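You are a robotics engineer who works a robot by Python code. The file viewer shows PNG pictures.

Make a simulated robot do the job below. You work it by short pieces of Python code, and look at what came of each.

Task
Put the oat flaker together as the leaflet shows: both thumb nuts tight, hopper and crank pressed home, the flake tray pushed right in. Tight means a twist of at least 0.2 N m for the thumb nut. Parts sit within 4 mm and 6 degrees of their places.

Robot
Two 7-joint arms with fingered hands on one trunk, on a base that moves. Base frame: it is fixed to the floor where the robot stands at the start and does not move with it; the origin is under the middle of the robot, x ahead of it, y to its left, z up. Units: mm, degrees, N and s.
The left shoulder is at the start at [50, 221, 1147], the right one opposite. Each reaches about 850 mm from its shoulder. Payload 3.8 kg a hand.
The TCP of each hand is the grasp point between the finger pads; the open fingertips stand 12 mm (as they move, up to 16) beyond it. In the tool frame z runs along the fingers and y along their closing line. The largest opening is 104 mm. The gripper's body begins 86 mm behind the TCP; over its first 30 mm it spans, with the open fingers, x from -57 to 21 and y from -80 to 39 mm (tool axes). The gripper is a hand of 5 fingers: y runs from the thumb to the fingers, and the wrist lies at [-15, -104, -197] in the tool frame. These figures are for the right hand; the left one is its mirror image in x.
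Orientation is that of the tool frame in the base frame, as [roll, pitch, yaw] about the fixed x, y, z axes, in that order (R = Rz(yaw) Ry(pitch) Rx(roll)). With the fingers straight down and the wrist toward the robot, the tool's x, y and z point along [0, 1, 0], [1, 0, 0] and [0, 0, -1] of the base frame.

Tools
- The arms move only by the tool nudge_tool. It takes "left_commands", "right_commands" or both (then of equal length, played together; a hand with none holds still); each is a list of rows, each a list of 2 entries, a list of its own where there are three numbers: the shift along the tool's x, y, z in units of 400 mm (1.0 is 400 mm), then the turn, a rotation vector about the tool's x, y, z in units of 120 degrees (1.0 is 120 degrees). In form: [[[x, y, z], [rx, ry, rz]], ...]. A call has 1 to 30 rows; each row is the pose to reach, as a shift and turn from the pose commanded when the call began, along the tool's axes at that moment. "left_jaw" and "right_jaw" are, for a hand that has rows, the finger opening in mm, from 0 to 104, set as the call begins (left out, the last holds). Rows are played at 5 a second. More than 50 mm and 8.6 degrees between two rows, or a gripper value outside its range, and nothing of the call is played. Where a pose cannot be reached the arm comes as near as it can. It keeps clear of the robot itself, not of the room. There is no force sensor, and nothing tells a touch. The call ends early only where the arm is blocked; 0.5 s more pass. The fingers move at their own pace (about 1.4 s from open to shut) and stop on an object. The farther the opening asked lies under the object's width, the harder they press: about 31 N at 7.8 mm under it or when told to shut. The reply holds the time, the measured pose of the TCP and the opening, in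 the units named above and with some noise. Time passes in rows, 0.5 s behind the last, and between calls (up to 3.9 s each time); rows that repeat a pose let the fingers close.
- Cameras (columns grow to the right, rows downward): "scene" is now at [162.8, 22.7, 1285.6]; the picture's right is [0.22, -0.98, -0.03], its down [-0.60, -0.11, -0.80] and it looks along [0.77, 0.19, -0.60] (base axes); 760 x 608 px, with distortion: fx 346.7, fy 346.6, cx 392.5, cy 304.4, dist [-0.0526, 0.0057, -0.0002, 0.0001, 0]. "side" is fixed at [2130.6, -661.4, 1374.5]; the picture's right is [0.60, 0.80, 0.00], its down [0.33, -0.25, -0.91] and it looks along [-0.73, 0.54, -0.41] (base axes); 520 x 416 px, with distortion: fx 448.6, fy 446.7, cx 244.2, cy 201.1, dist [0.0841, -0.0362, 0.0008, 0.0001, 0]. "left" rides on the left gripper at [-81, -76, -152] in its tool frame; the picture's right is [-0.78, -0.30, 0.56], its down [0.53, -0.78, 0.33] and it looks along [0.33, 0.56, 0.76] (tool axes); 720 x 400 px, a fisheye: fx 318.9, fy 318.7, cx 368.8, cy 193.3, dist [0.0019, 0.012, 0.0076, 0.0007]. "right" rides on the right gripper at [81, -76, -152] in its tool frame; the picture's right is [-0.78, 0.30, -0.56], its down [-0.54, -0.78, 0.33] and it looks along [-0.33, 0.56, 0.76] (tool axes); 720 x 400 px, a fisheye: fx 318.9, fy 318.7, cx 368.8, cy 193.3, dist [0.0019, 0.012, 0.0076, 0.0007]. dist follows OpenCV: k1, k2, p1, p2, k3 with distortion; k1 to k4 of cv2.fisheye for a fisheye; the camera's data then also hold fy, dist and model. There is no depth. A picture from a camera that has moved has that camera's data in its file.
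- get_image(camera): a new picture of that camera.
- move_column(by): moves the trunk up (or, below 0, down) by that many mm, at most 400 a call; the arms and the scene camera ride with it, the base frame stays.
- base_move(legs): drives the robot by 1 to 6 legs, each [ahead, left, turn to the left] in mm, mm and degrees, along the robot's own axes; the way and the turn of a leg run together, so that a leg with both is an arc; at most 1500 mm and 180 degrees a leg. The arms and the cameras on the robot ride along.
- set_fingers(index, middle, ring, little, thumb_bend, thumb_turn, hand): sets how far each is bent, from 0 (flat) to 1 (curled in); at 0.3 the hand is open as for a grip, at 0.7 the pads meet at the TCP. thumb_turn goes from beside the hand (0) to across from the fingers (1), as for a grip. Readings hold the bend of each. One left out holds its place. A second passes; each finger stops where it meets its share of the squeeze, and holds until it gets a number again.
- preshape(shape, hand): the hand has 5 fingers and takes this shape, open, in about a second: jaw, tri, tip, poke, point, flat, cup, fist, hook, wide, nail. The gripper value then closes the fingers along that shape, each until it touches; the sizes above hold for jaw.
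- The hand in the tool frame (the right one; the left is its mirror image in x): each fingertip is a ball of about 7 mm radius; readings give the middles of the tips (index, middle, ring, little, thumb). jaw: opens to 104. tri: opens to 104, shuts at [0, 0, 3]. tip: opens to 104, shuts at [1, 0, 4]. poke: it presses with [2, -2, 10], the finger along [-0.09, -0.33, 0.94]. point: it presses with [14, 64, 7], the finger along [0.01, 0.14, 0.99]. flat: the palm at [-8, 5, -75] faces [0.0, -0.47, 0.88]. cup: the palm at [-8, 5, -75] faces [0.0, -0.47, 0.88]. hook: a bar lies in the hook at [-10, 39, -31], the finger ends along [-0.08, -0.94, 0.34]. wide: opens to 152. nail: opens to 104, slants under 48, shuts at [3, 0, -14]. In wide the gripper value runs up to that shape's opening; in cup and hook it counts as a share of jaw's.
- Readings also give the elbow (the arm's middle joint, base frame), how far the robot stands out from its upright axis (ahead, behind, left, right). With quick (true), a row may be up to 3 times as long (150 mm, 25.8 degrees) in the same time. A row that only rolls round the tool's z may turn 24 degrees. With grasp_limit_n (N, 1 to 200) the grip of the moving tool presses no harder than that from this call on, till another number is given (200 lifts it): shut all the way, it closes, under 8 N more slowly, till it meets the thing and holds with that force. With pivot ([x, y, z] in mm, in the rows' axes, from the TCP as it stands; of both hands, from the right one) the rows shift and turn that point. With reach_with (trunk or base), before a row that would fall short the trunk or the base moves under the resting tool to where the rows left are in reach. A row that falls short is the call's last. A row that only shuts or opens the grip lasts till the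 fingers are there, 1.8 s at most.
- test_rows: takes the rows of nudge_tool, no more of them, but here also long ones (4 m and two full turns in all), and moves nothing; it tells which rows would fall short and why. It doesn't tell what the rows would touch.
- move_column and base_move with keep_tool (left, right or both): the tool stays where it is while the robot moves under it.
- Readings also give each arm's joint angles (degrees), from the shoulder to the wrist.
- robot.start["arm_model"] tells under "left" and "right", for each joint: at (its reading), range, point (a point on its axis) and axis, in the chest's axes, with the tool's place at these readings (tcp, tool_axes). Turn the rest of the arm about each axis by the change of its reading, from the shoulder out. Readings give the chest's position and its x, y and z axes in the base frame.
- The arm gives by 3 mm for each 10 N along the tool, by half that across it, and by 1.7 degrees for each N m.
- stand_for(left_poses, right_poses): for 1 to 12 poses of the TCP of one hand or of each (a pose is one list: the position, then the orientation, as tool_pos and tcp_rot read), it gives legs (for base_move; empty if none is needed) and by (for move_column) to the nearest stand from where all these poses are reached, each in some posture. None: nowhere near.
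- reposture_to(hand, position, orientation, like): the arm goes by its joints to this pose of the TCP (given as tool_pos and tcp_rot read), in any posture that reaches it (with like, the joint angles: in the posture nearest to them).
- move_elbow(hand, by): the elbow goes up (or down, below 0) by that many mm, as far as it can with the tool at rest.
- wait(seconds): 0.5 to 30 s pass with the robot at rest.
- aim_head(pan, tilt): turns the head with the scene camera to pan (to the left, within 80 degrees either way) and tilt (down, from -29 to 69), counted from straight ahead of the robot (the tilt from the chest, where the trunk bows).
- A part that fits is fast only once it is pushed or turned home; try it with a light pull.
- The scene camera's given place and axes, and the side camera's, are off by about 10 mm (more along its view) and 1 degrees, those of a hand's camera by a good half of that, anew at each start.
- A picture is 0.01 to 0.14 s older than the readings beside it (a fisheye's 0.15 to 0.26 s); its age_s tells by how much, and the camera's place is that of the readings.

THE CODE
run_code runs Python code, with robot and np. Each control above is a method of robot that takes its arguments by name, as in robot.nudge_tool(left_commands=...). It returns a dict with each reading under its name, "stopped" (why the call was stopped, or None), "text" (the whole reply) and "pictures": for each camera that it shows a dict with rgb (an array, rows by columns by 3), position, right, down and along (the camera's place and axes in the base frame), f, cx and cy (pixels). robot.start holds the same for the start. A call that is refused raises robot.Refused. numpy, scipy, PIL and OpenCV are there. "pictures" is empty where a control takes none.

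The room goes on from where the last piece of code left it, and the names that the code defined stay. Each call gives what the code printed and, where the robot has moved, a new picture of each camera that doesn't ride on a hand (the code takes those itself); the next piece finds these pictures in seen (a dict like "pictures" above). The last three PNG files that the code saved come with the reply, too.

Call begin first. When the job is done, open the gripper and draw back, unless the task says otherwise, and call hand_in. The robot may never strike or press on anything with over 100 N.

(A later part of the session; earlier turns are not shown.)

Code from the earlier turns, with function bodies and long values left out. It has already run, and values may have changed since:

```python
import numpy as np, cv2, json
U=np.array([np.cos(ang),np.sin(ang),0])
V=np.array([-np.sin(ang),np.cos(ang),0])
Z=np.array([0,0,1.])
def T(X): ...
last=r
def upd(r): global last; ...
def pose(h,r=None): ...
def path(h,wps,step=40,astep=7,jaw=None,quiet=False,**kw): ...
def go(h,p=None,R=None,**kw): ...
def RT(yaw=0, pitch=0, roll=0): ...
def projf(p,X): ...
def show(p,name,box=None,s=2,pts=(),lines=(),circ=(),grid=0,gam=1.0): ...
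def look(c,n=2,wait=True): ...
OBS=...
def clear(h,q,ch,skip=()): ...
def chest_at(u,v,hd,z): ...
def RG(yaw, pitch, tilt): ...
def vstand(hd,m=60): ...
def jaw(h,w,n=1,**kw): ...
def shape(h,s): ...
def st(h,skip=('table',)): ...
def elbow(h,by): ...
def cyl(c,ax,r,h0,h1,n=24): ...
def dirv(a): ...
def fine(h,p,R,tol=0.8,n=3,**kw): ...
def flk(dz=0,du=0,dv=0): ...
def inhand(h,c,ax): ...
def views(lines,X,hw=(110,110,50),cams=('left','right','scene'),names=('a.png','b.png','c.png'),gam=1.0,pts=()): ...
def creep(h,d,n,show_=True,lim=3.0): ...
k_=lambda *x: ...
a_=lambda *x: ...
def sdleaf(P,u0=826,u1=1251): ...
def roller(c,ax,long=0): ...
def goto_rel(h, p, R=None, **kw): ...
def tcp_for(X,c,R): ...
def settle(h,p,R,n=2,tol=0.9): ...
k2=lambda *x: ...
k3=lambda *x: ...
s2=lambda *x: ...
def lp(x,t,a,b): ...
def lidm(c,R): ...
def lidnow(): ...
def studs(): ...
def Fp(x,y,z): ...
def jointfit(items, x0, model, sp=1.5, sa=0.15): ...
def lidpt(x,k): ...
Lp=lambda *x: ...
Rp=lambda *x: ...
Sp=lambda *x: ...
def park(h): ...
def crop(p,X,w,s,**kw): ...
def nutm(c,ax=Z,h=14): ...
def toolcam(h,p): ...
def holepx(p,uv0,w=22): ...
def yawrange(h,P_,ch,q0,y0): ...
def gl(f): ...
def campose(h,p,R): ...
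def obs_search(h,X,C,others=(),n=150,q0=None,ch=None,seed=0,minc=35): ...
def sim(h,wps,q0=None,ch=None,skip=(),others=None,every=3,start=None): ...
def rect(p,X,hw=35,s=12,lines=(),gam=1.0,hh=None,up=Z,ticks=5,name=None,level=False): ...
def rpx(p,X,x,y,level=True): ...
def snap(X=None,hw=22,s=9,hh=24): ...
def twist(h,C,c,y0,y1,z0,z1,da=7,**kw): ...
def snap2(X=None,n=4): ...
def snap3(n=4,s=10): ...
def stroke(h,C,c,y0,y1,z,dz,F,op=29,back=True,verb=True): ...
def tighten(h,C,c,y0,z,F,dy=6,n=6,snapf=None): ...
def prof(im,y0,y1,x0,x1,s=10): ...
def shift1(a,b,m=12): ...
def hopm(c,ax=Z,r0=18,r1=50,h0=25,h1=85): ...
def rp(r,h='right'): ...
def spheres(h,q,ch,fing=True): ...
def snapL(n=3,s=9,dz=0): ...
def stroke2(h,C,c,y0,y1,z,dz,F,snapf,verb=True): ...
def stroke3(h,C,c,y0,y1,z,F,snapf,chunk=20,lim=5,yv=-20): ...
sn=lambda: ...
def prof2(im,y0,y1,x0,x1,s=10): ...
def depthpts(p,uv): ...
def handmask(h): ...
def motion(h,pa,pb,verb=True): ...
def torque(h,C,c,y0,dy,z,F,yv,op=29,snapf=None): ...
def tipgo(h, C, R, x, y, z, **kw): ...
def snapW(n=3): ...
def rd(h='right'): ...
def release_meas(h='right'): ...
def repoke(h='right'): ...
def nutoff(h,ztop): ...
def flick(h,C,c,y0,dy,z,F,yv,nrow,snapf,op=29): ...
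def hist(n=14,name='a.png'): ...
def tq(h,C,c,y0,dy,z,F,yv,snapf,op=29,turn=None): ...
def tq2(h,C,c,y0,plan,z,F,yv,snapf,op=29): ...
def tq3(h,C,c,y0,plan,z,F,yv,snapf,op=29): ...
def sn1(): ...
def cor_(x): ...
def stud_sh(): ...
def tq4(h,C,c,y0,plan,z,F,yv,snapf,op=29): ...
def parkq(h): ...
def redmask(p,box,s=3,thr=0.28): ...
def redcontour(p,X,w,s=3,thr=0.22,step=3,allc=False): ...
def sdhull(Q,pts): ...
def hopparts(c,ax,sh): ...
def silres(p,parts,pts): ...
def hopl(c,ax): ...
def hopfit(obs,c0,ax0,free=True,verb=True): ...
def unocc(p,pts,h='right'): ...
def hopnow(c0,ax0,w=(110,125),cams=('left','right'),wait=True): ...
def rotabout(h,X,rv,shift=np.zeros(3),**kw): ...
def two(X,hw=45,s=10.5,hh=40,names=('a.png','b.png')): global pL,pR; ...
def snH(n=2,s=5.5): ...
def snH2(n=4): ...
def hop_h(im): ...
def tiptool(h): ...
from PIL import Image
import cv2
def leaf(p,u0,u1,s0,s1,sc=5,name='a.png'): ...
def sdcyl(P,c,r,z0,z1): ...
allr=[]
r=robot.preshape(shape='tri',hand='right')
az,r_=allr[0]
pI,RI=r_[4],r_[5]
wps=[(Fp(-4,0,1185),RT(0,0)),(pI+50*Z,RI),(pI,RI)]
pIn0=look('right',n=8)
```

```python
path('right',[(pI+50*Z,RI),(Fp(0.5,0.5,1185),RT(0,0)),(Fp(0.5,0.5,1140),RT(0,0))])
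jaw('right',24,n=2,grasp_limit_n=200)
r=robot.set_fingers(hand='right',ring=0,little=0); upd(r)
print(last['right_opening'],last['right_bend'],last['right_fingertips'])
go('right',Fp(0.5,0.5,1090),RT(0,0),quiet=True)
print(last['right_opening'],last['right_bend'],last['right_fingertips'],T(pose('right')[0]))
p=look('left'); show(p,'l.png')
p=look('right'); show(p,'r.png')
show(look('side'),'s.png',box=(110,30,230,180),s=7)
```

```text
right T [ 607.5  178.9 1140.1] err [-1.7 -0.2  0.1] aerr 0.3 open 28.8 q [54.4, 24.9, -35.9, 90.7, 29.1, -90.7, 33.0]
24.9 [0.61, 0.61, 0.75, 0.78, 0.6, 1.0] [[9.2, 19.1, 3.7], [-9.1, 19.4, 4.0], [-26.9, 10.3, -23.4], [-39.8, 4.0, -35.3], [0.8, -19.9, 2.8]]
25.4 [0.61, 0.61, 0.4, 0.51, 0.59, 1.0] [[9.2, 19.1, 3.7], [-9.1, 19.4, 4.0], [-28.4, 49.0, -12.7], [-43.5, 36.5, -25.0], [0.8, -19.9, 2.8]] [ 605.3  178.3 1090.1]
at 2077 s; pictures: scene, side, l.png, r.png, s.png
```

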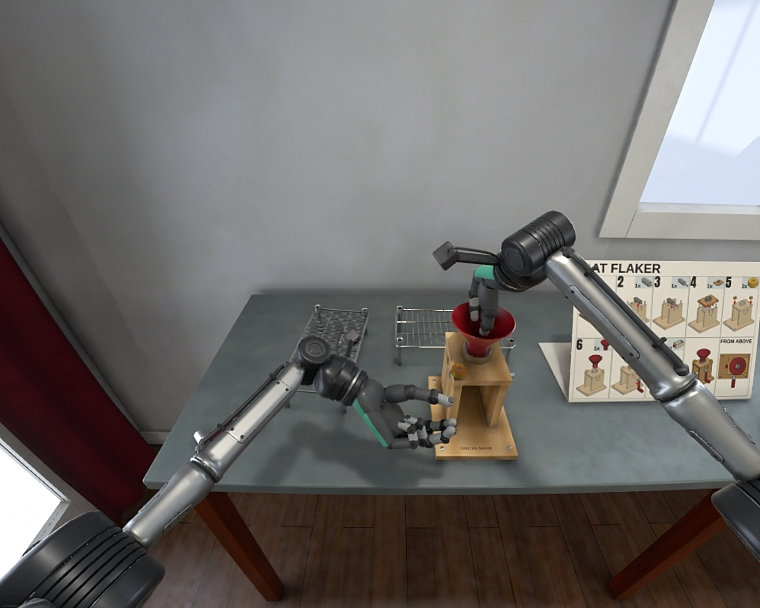

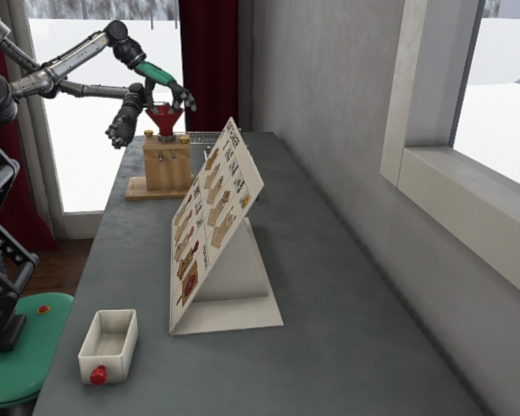

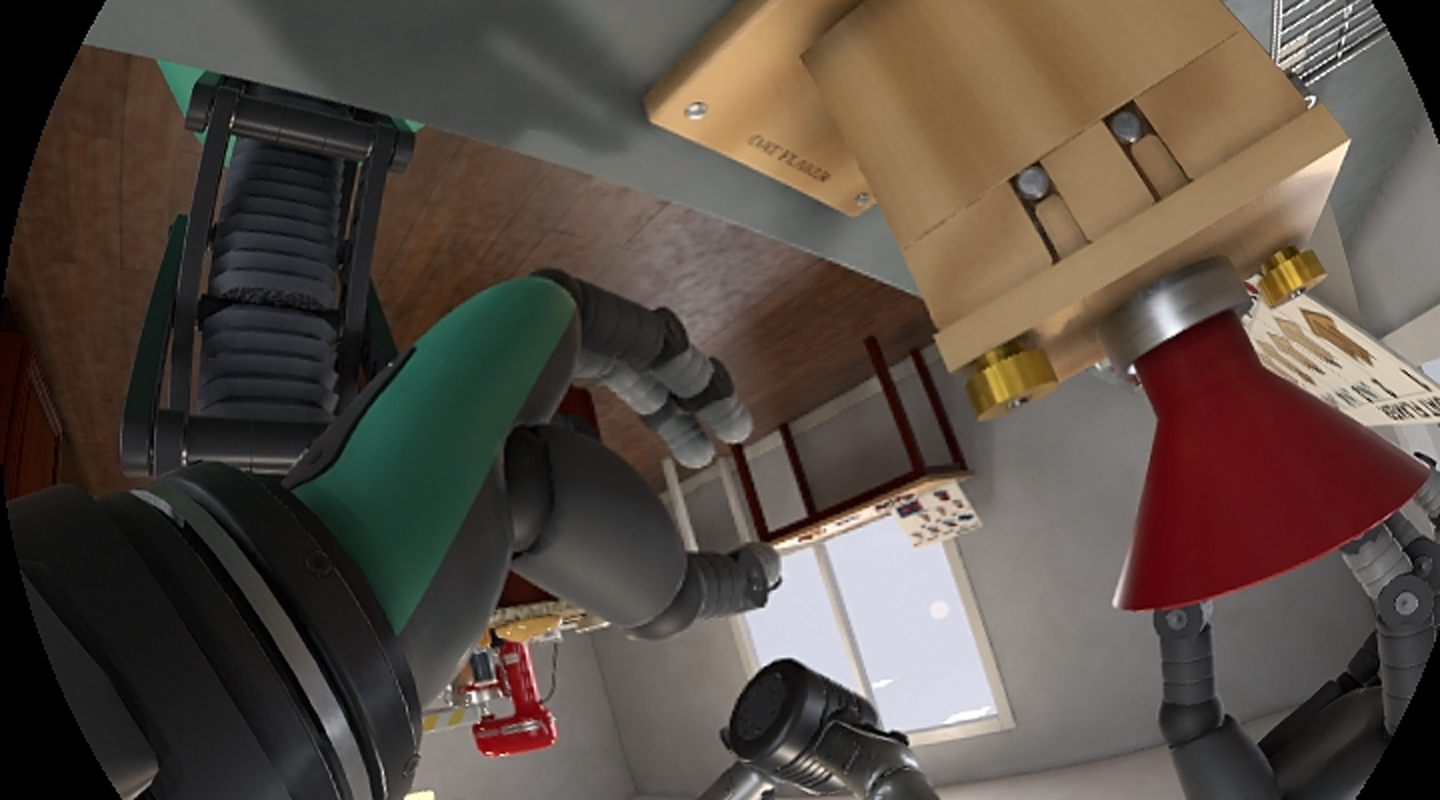

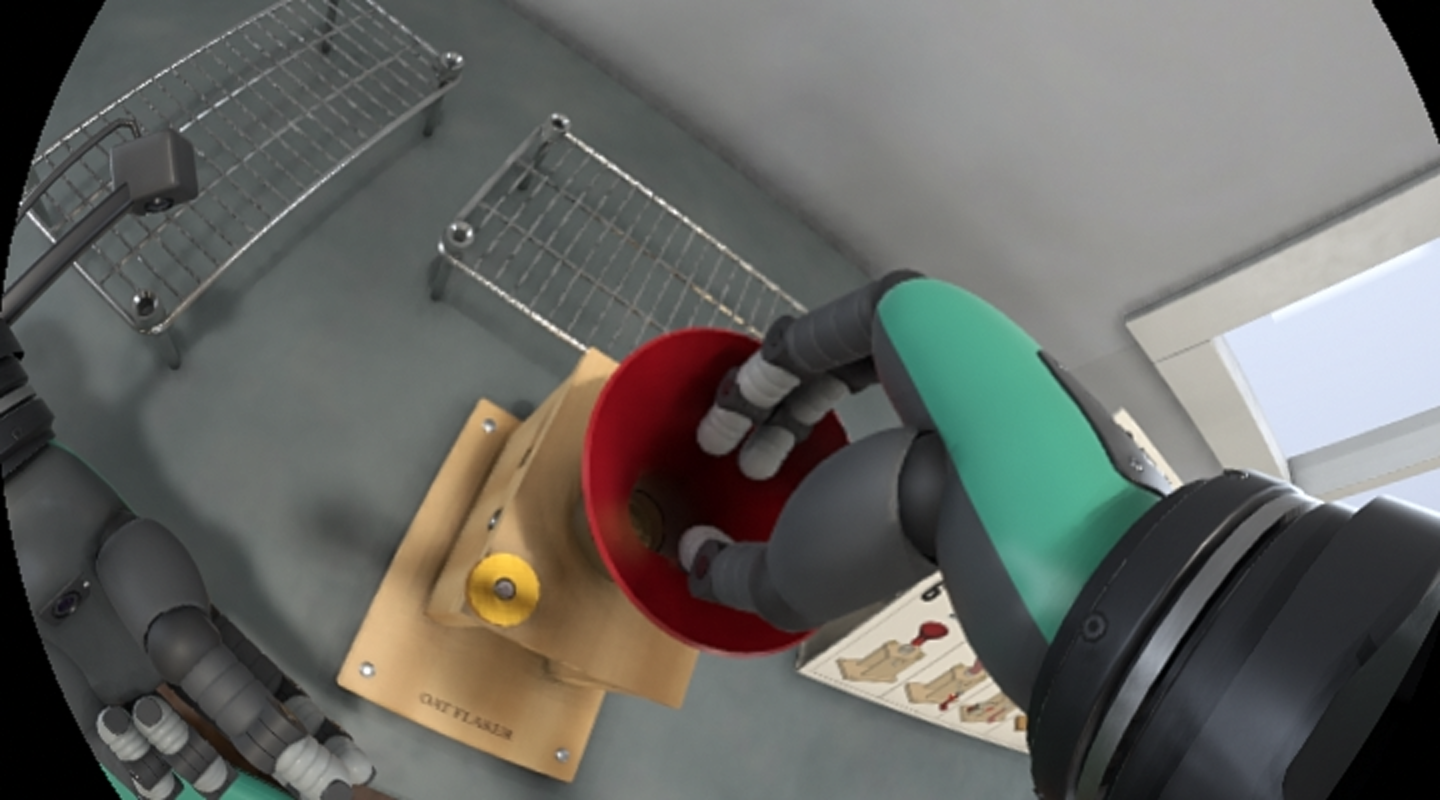

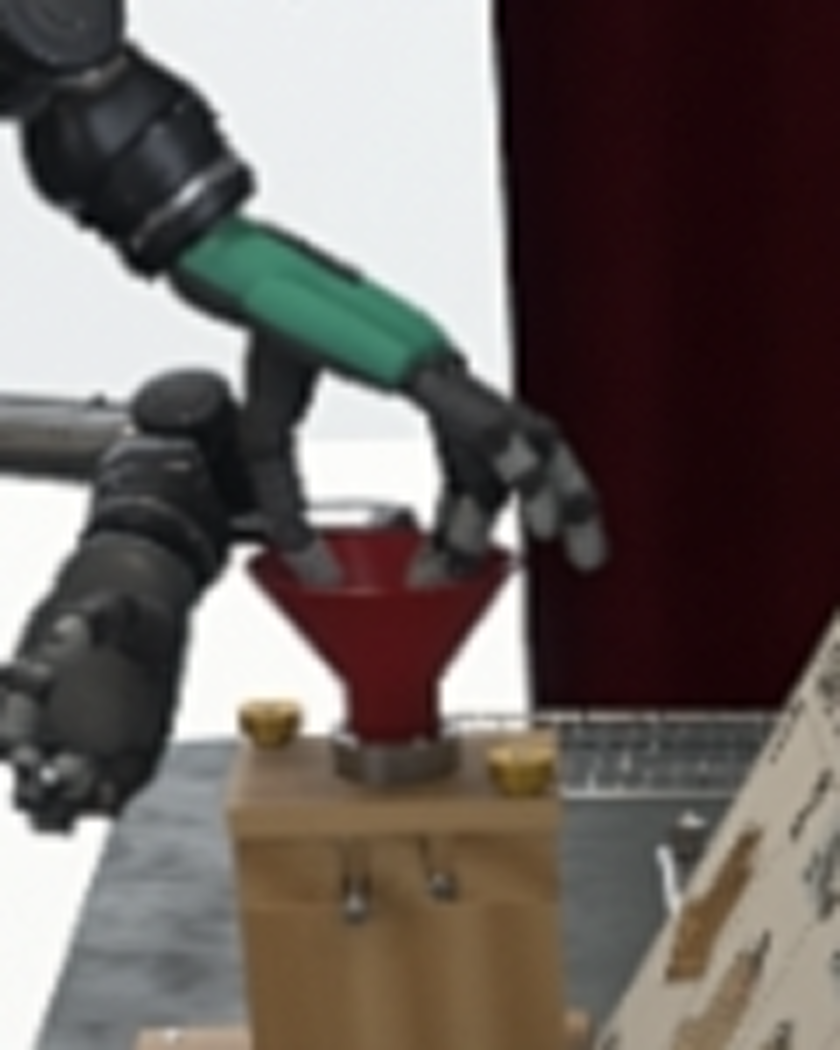

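```python
r=robot.wait(seconds=1.5); upd(r)
print(last['right_bend'],last['right_fingertips'])
ref=look('right')
def stp(z,dx=0,dy=0,yaw=0,n=2):
    go('right',Fp(1.5+dx,1.0+dy,z),RT(yaw,0),quiet=True)
    pb=look('right',n=n)
    tp=np.array(last['right_fingertips'])
    print(z,dx,dy,yaw,'meas',np.round(T(pose('right')[0]),1),'open',last['right_opening'],'tips',tp[[0,1,4]].tolist(),'h',hop_h(snH2()))
    if yaw==0:
        try: motion('right',ref,pb)
        except Exception as e: print(e)
    return pb
for z in (1085,1080,1076,1073): pb=stp(z)
p=look('left'); show(p,'l.png'); show(pb,'r.png')
show(look('side'),'s.png',box=(110,30,230,180),s=7)
```

```text
[0.61, 0.61, 0.0, 0.0, 0.5, 1.0] [[9.2, 19.1, 3.7], [-9.1, 19.4, 4.0], [-33.5, 97.7, -23.6], [-53.6, 75.8, -36.1], [0.8, -19.9, 2.8]]
1085 0 0 0 meas [ 608.   178.1 1086.1] open 25.4 tips [[9.2, 19.1, 3.7], [-9.1, 19.4, 4.0], [0.8, -19.9, 2.8]] h 21.73
  move of hand (tool axes) mm [-1.1, 1.4, 4.92] deg [-0.077, 0.061, -0.059] n 241 med res 0.55
1080 0 0 0 meas [ 606.5  179.4 1080.6] open 25.4 tips [[9.2, 19.1, 3.7], [-9.1, 19.4, 4.0], [0.8, -19.9, 2.8]] h 21.76
  move of hand (tool axes) mm [-0.65, 1.44, 11.05] deg [-0.214, -0.096, -0.002] n 131 med res 0.97
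1076 0 0 0 meas [ 607.2  180.2 1076.7] open 25.4 tips [[9.2, 19.1, 3.7], [-8.9, 18.6, 4.4], [0.8, -19.9, 2.8]] h 21.77
  move of hand (tool axes) mm [-0.85, 2.63, 14.39] deg [-0.3, -0.085, -0.074] n 98 med res 1.07
1073 0 0 0 meas [ 606.9  179.3 1074.8] open 25.4 tips [[9.2, 19.1, 3.7], [-8.3, 17.4, 3.1], [0.8, -19.9, 2.8]] h 21.79
  move of hand (tool axes) mm [-0.86, 3.27, 15.06] deg [-0.412, -0.067, -0.007] n 146 med res 0.89
at 2086 s; pictures: scene, side, l.png, r.png, s.png
```

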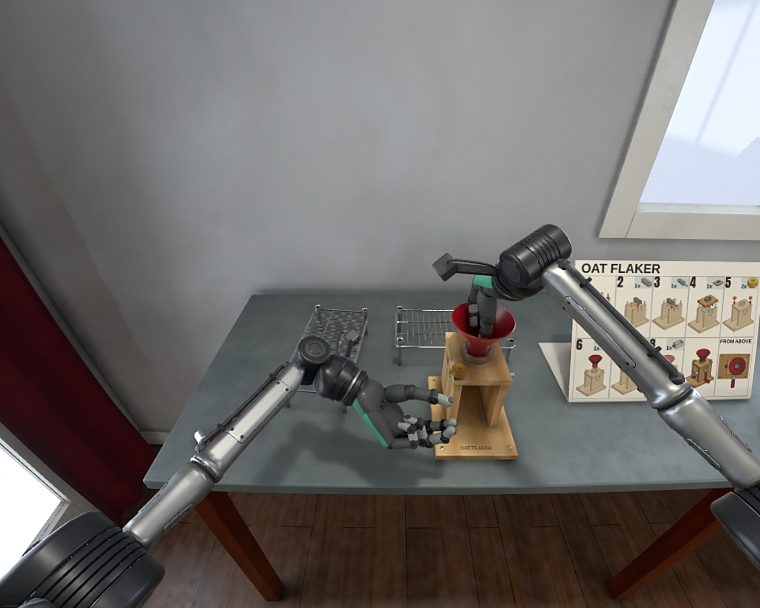

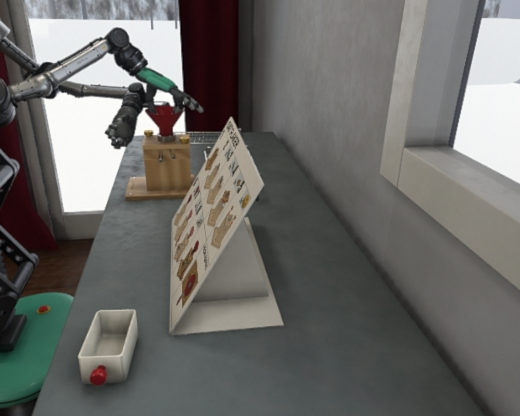

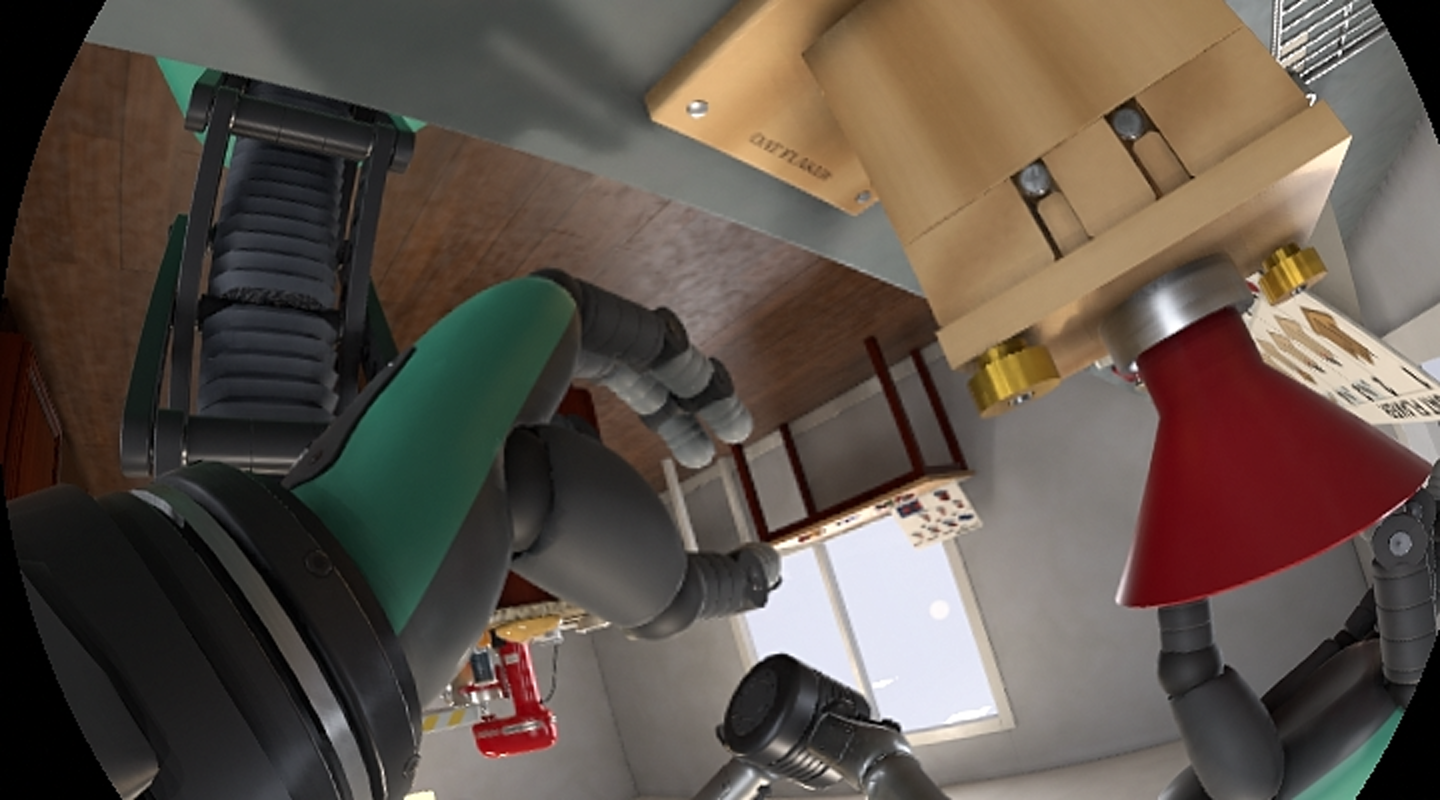

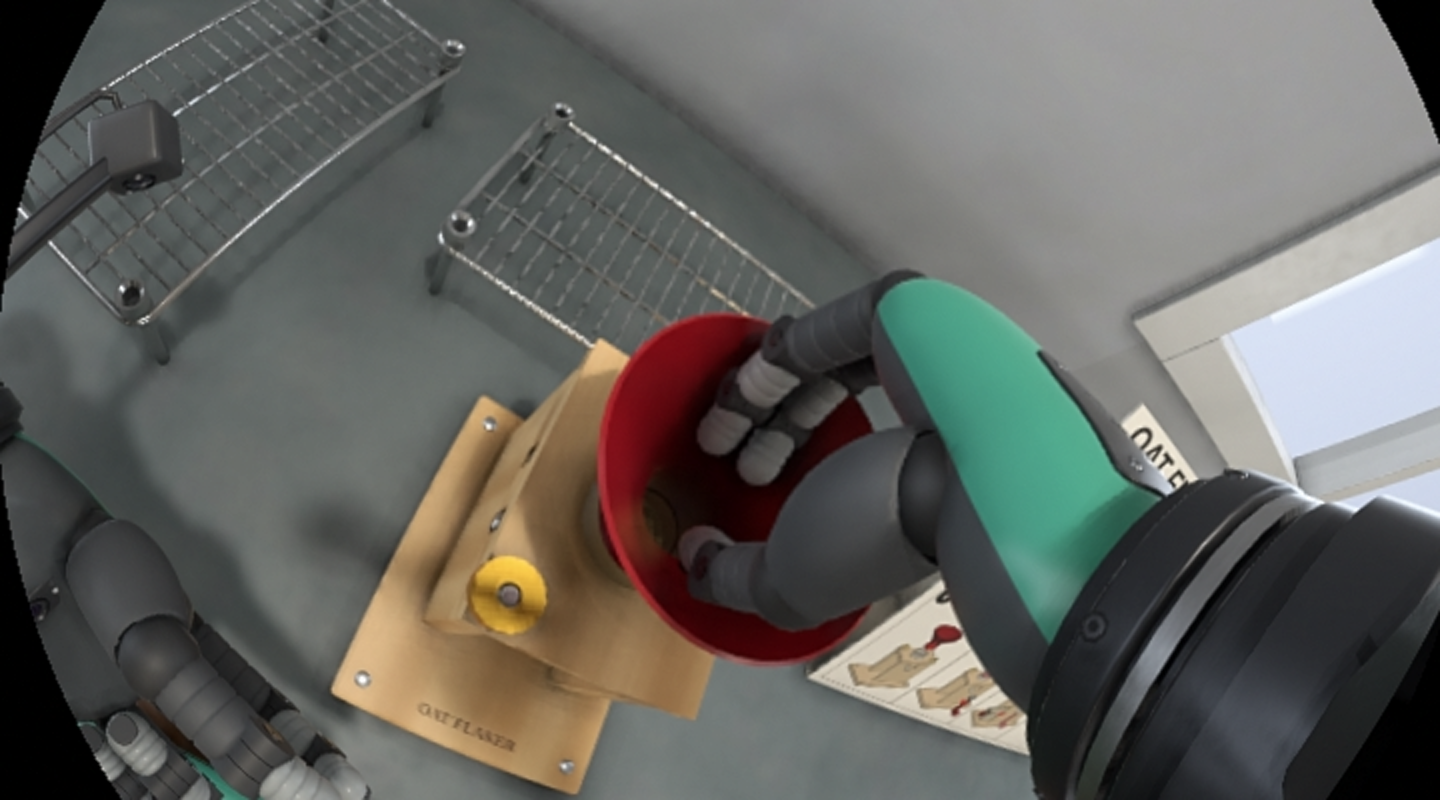

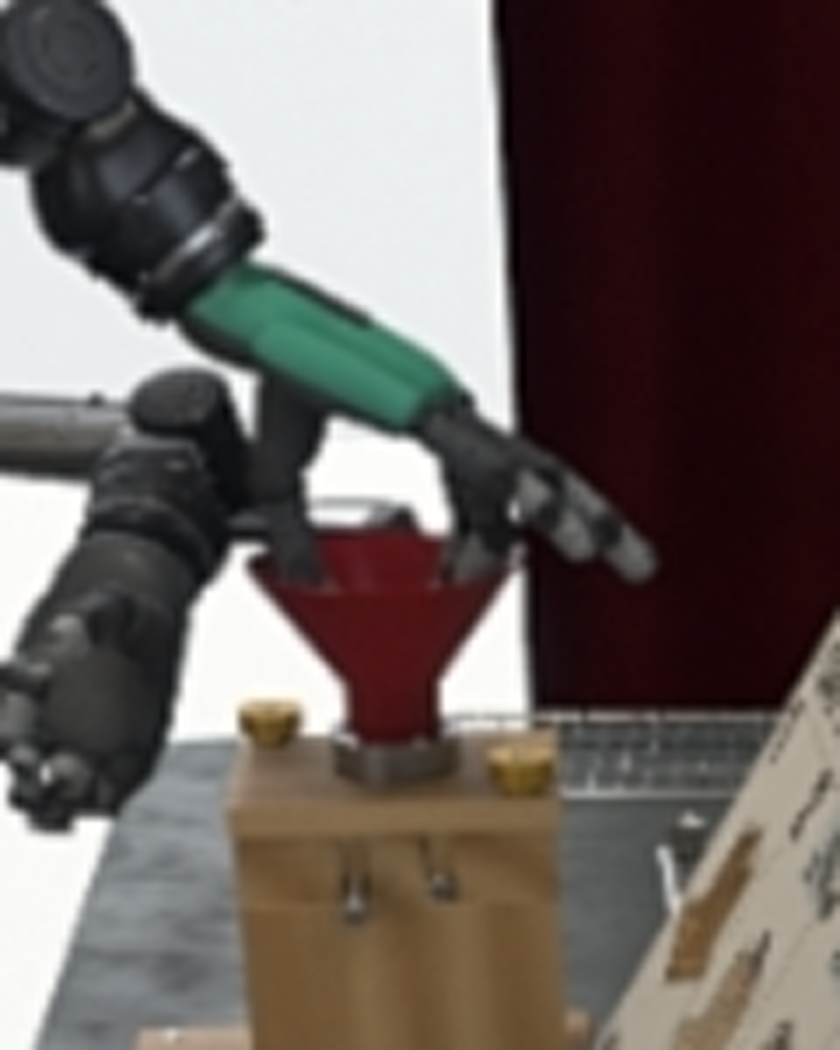

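```python
def redness(im):
    im=im.astype(float); return (im[...,0]-im[...,1])/(im[...,0]+im[...,1]+10)
def rimg(p,X,hw,hh,s):
    d=X-p['position']; d/=np.linalg.norm(d); rt=np.cross(d,Z); rt/=np.linalg.norm(rt); up=np.cross(rt,d)
    xs=np.arange(-hw,hw,1/s); ys=np.arange(hh,-hh,-1/s); XX,YY=np.meshgrid(xs,ys)
    P=X+XX[...,None]*rt+YY[...,None]*up
    px=projf(p,P.reshape(-1,3)).reshape(XX.shape+(2,)).astype(np.float32)
    return cv2.remap(np.ascontiguousarray(p['rgb']).astype(np.float32),px[...,0],px[...,1],cv2.INTER_CUBIC)
def shiftof(a,b,box,f=None,mode=cv2.MOTION_TRANSLATION):
    x0,y0,x1,y1=box
    g=(lambda im: im.mean(2).astype(np.float32)) if f is None else (lambda im: f(im).astype(np.float32))
    A=g(a); B=g(b)
    w=np.array([[1,0,x0],[0,1,y0]],np.float32)
    cc,w=cv2.findTransformECC(A[y0:y1,x0:x1].copy(),B,w,mode,(3,80,1e-5),None,5)
    return np.array([w[0,2]-x0,w[1,2]-y0]),cc
def snapLS():
    return rimg(look('left',n=3),Fp(0,0,1045),75,70,5), rimg(look('scene',n=4,wait=False),Fp(0,0,1045),75,70,5)
cur=snapLS()
go('right',Fp(1.5,1,1088),RT(0,0),quiet=True)
refLS=snapLS()
Image.fromarray(np.clip(np.vstack([np.hstack(refLS),np.hstack(cur)]),0,255).astype(np.uint8)).save('a.png')
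```

```text
at 2088 s; pictures: scene, side, a.png
```

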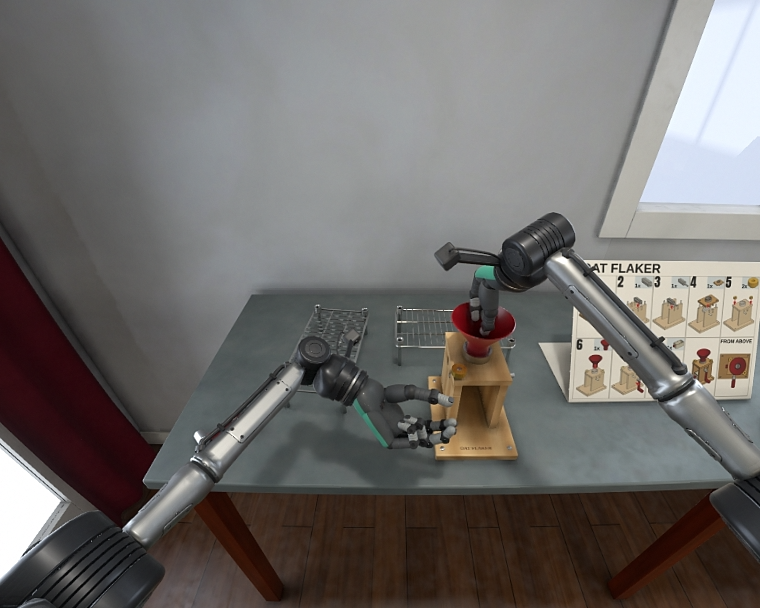

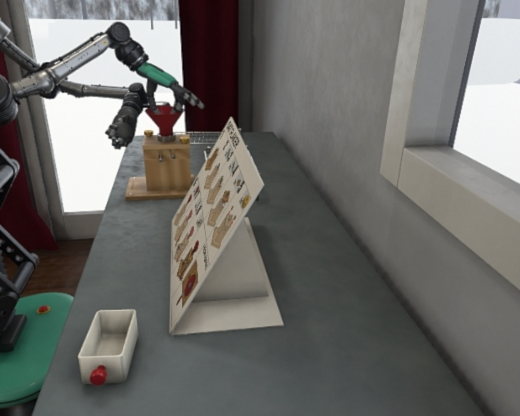

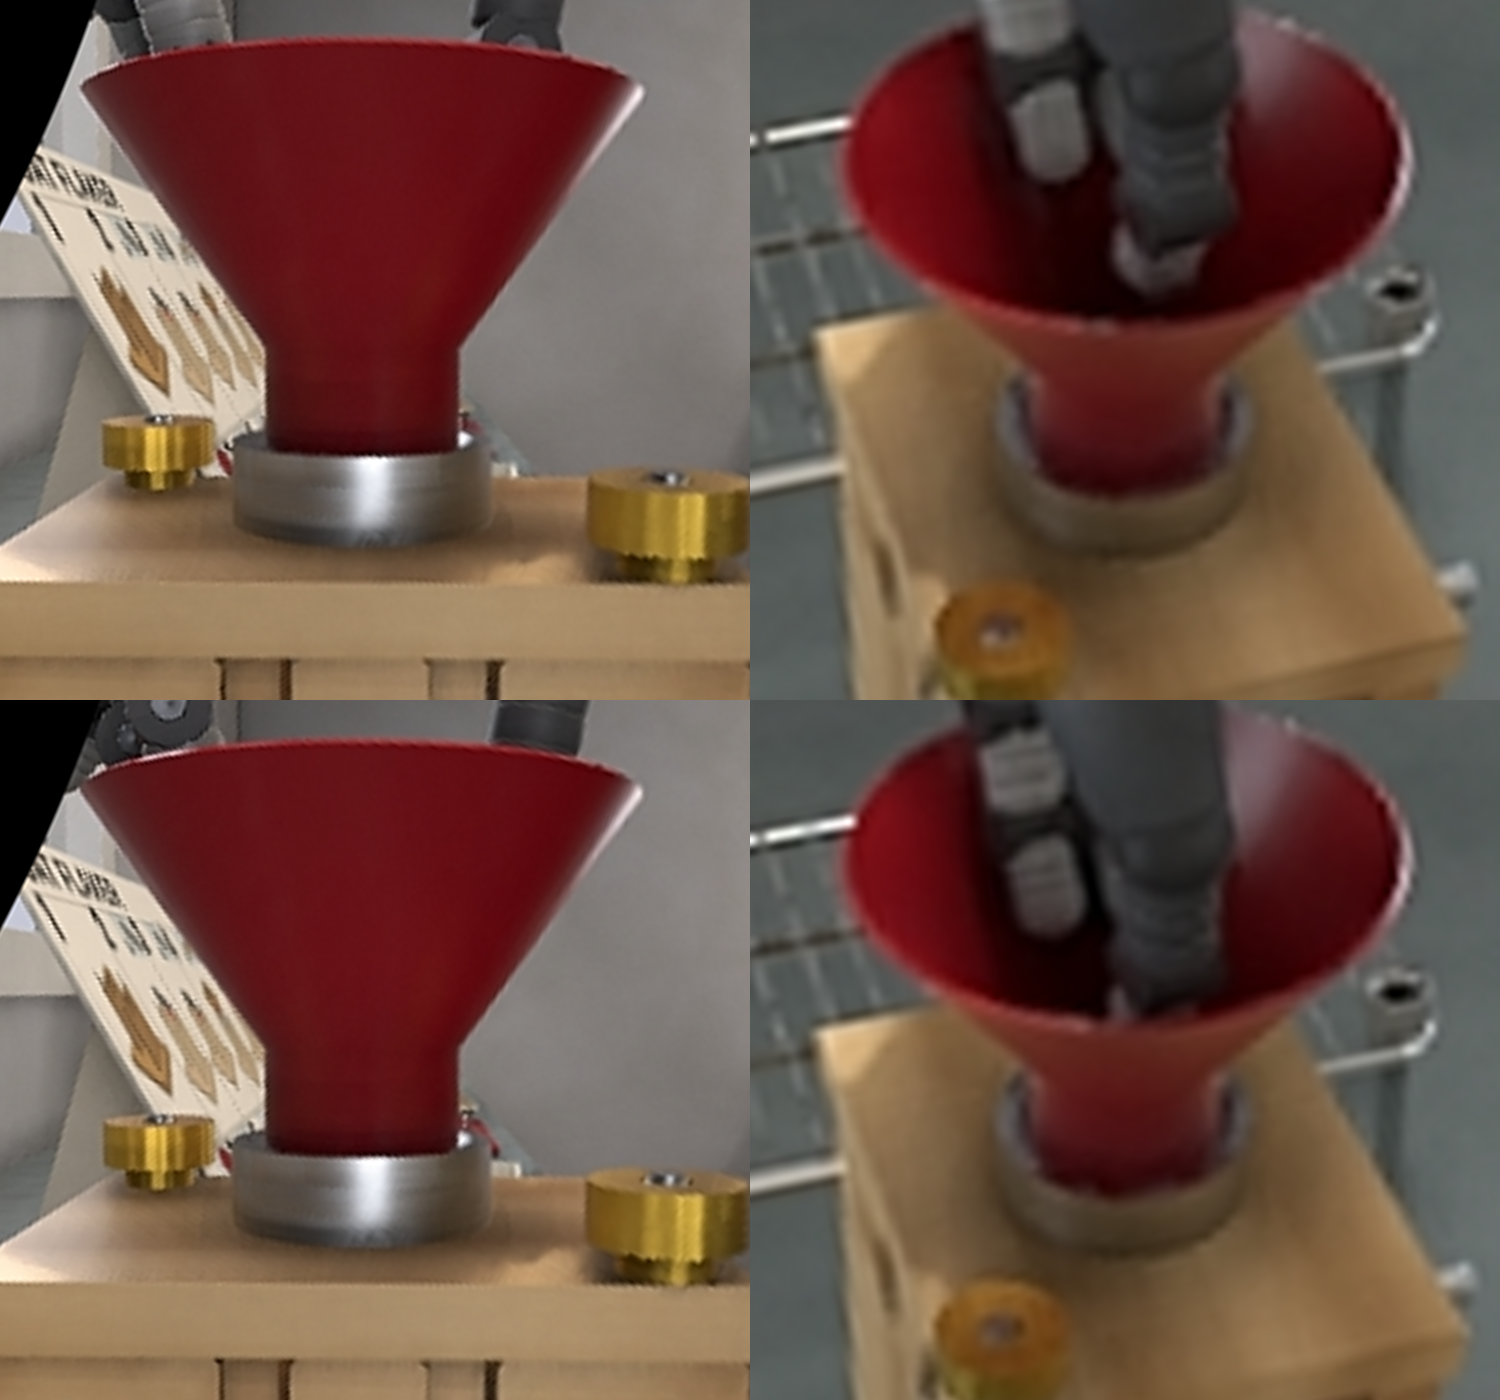

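```python
def hopm(cur,ref=None):
    ref=ref or refLS
    a,b=ref[0],cur[0]
    s0,c0=shiftof(a,b,(90,400,730,690))
    s1,c1=shiftof(a,b,(130,120,620,400),redness)
    a,b=ref[1],cur[1]
    t0,_=shiftof(a,b,(60,480,730,690)); 
    t1,_=shiftof(a,b,(80,80,220,260),redness); t2,_=shiftof(a,b,(560,80,690,260),redness)
    d=(s1-s0)/5; return 'dv %.2f dz %.2f du %.2f'%(-d[0],-d[1],((t1[0]+t2[0])/2-t0[0])/5)
print(hopm(cur))
def stp(z,dx=0,dy=0,yaw=0,n=2):
    go('right',Fp(1.5+dx,1.0+dy,z),RT(yaw,0),quiet=True)
    pb=look('right',n=n)
    tp=np.array(last['right_fingertips']); m=T(pose('right')[0])
    print(z,dx,dy,yaw,'meas',np.round(m,1),'give %.1f'%(m[2]-z),'tips',tp[[0,1,4]].tolist(),hopm(snapLS()))
    return m[2]-z
for z in (1076,1072,1068,1064,1060):
    g=stp(z,-2,-2.5)
    if g>17: break
p=look('left'); show(p,'l.png'); show(look('right'),'r.png')
```

```text
dv 0.13 dz 0.15 du 0.03
1076 -2 -2.5 0 meas [ 606.8  178.9 1074.6] give -1.4 tips [[9.2, 19.1, 3.7], [-9.2, 19.1, 4.3], [0.8, -19.9, 2.8]] dv 0.07 dz 0.06 du -0.10
1072 -2 -2.5 0 meas [ 605.3  180.  1072.5] give 0.5 tips [[9.2, 19.1, 3.7], [-9.3, 18.0, 3.1], [0.8, -19.9, 2.8]] dv 0.11 dz 0.09 du -0.07
1068 -2 -2.5 0 meas [ 604.9  178.6 1071. ] give 3.0 tips [[9.2, 19.1, 3.7], [-8.8, 16.1, 3.9], [0.8, -19.9, 2.8]] dv 0.08 dz 0.11 du -0.01
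1064 -2 -2.5 0 meas [ 605.9  179.1 1069.2] give 5.2 tips [[9.2, 19.1, 3.7], [-9.4, 15.6, 2.0], [0.1, -18.7, 3.1]] dv 0.04 dz 0.04 du -0.06
1060 -2 -2.5 0 meas [ 604.9  178.7 1068.1] give 8.1 tips [[9.1, 18.4, 4.4], [-9.4, 15.6, 2.0], [-0.8, -16.7, 3.0]] dv -0.01 dz 0.07 du -0.13
at 2097 s; pictures: scene, side, l.png, r.png
```

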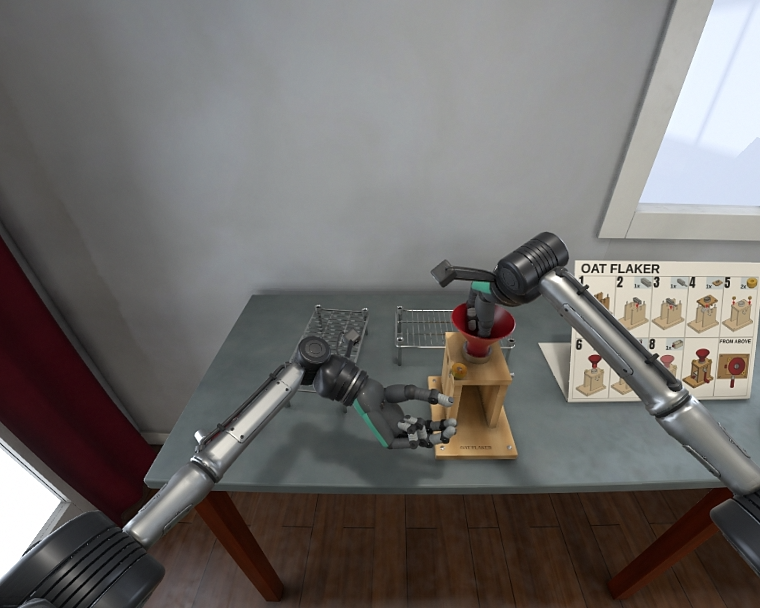

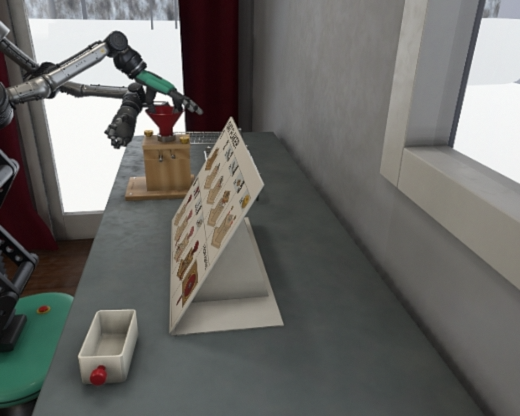

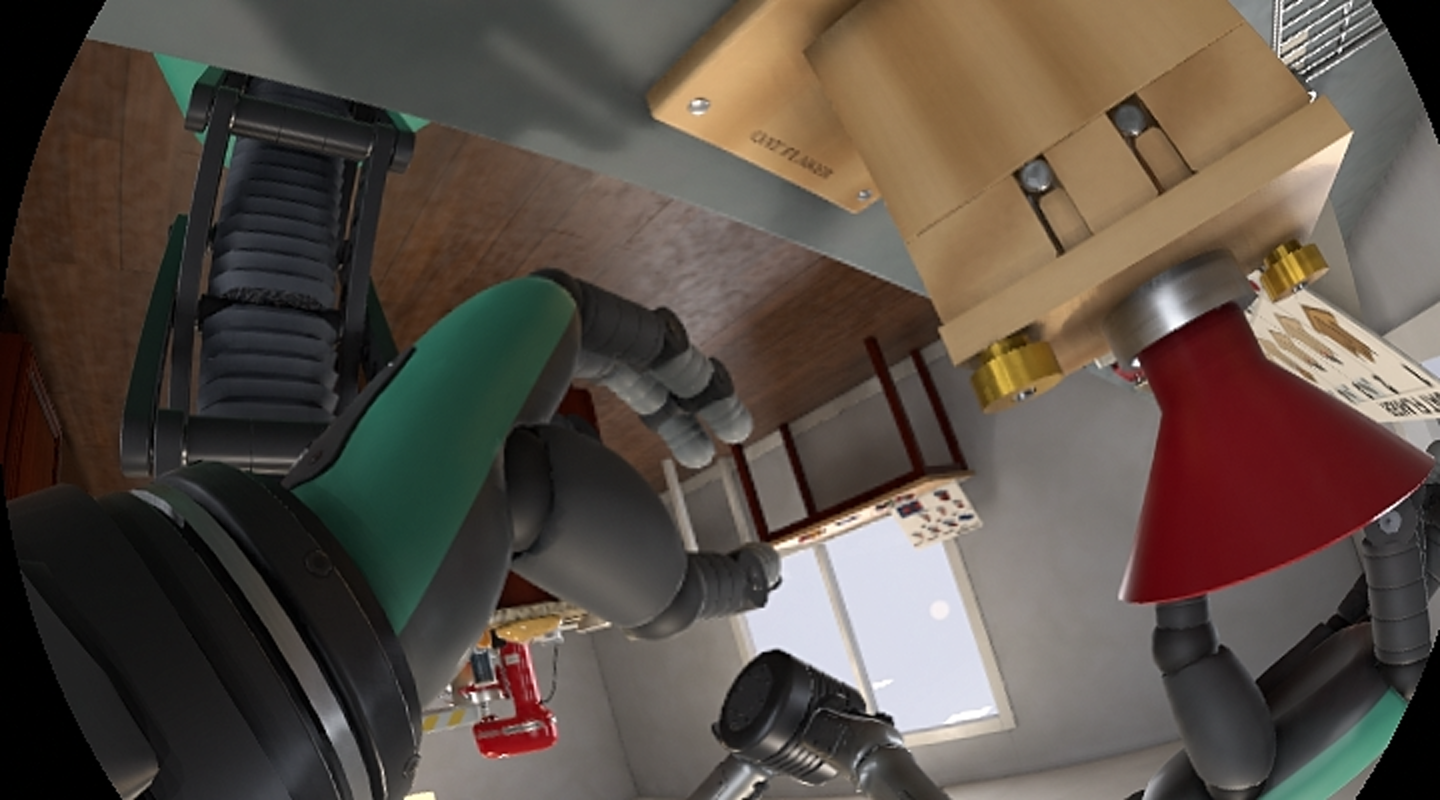

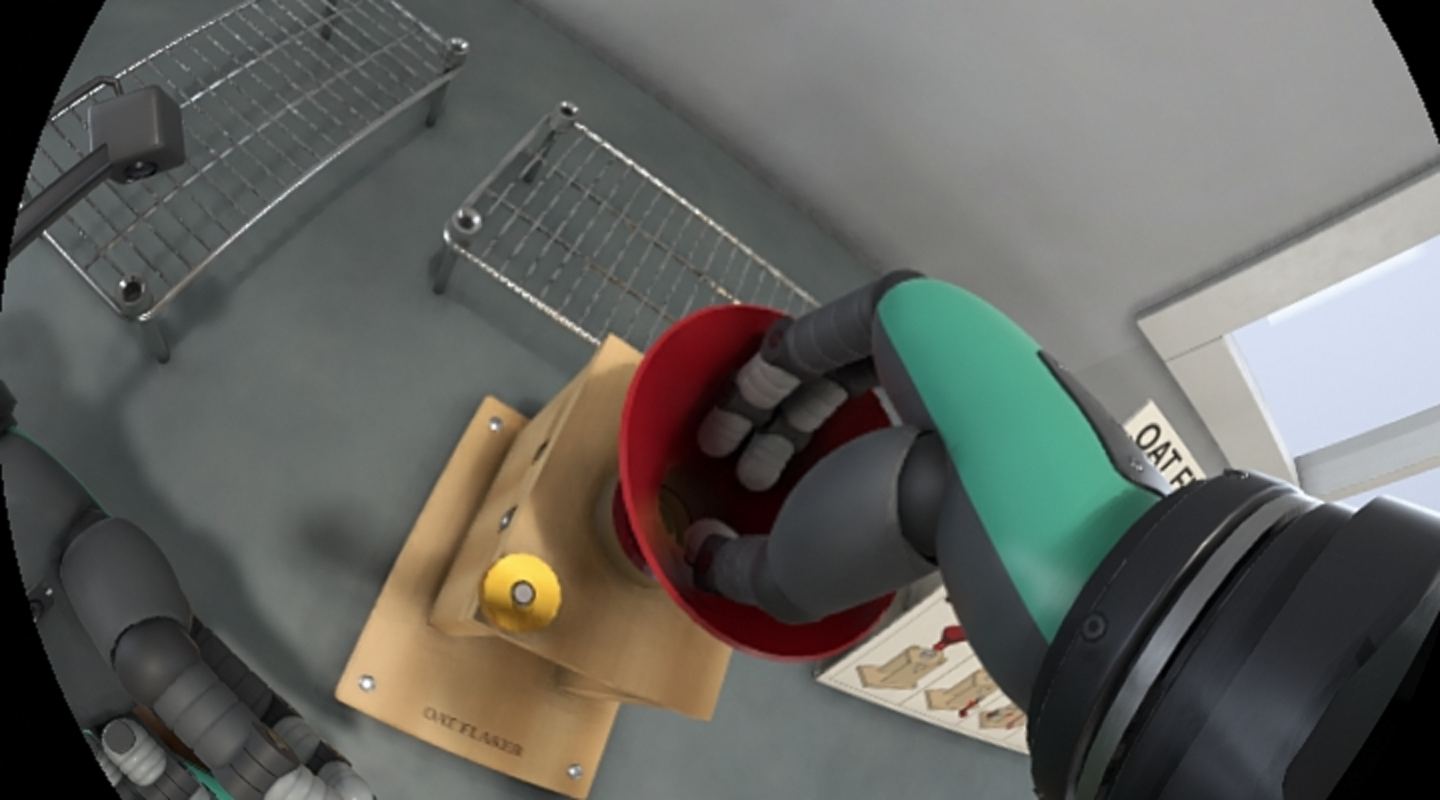

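```python
for z in (1056,1052,1049,1046):
    g=stp(z,-2,-2.5)
    if g>16.5: break
p=look('left'); show(p,'l.png'); show(look('right'),'r.png')
print(last['right_fingertips'],last['chest position'],last['chest axes'])
```

```text
1056 -2 -2.5 0 meas [ 605.1  177.4 1066.4] give 10.4 tips [[7.5, 17.9, 3.5], [-8.7, 13.9, 2.2], [-0.7, -16.2, 2.1]] dv -0.05 dz 0.08 du -0.08
1052 -2 -2.5 0 meas [ 605.1  176.8 1064.5] give 12.5 tips [[8.3, 17.9, 2.8], [-8.7, 13.9, 2.2], [-1.0, -15.4, 2.1]] dv -0.02 dz 0.05 du -0.07
1049 -2 -2.5 0 meas [ 607.2  178.  1063. ] give 14.0 tips [[8.3, 17.9, 2.8], [-8.6, 13.2, 0.9], [-1.0, -15.4, 2.1]] dv 0.05 dz 0.01 du -0.10
1046 -2 -2.5 0 meas [ 606.1  178.8 1063. ] give 17.0 tips [[8.0, 16.6, 2.4], [-9.0, 12.0, 0.2], [-0.6, -14.4, 1.4]] dv 0.03 dz -0.01 du -0.16
[[8.0, 16.6, 2.4], [-9.0, 12.0, 0.2], [-33.5, 97.7, -23.6], [-53.6, 75.8, -36.1], [-0.6, -14.4, 1.4]] [587.6, -586.2, 1326.0] [[0.4743, 0.8804, -0.0071], [-0.8804, 0.4743, -0.0008], [0.0027, 0.0066, 1.0]]
at 2104 s; pictures: scene, side, l.png, r.png
```

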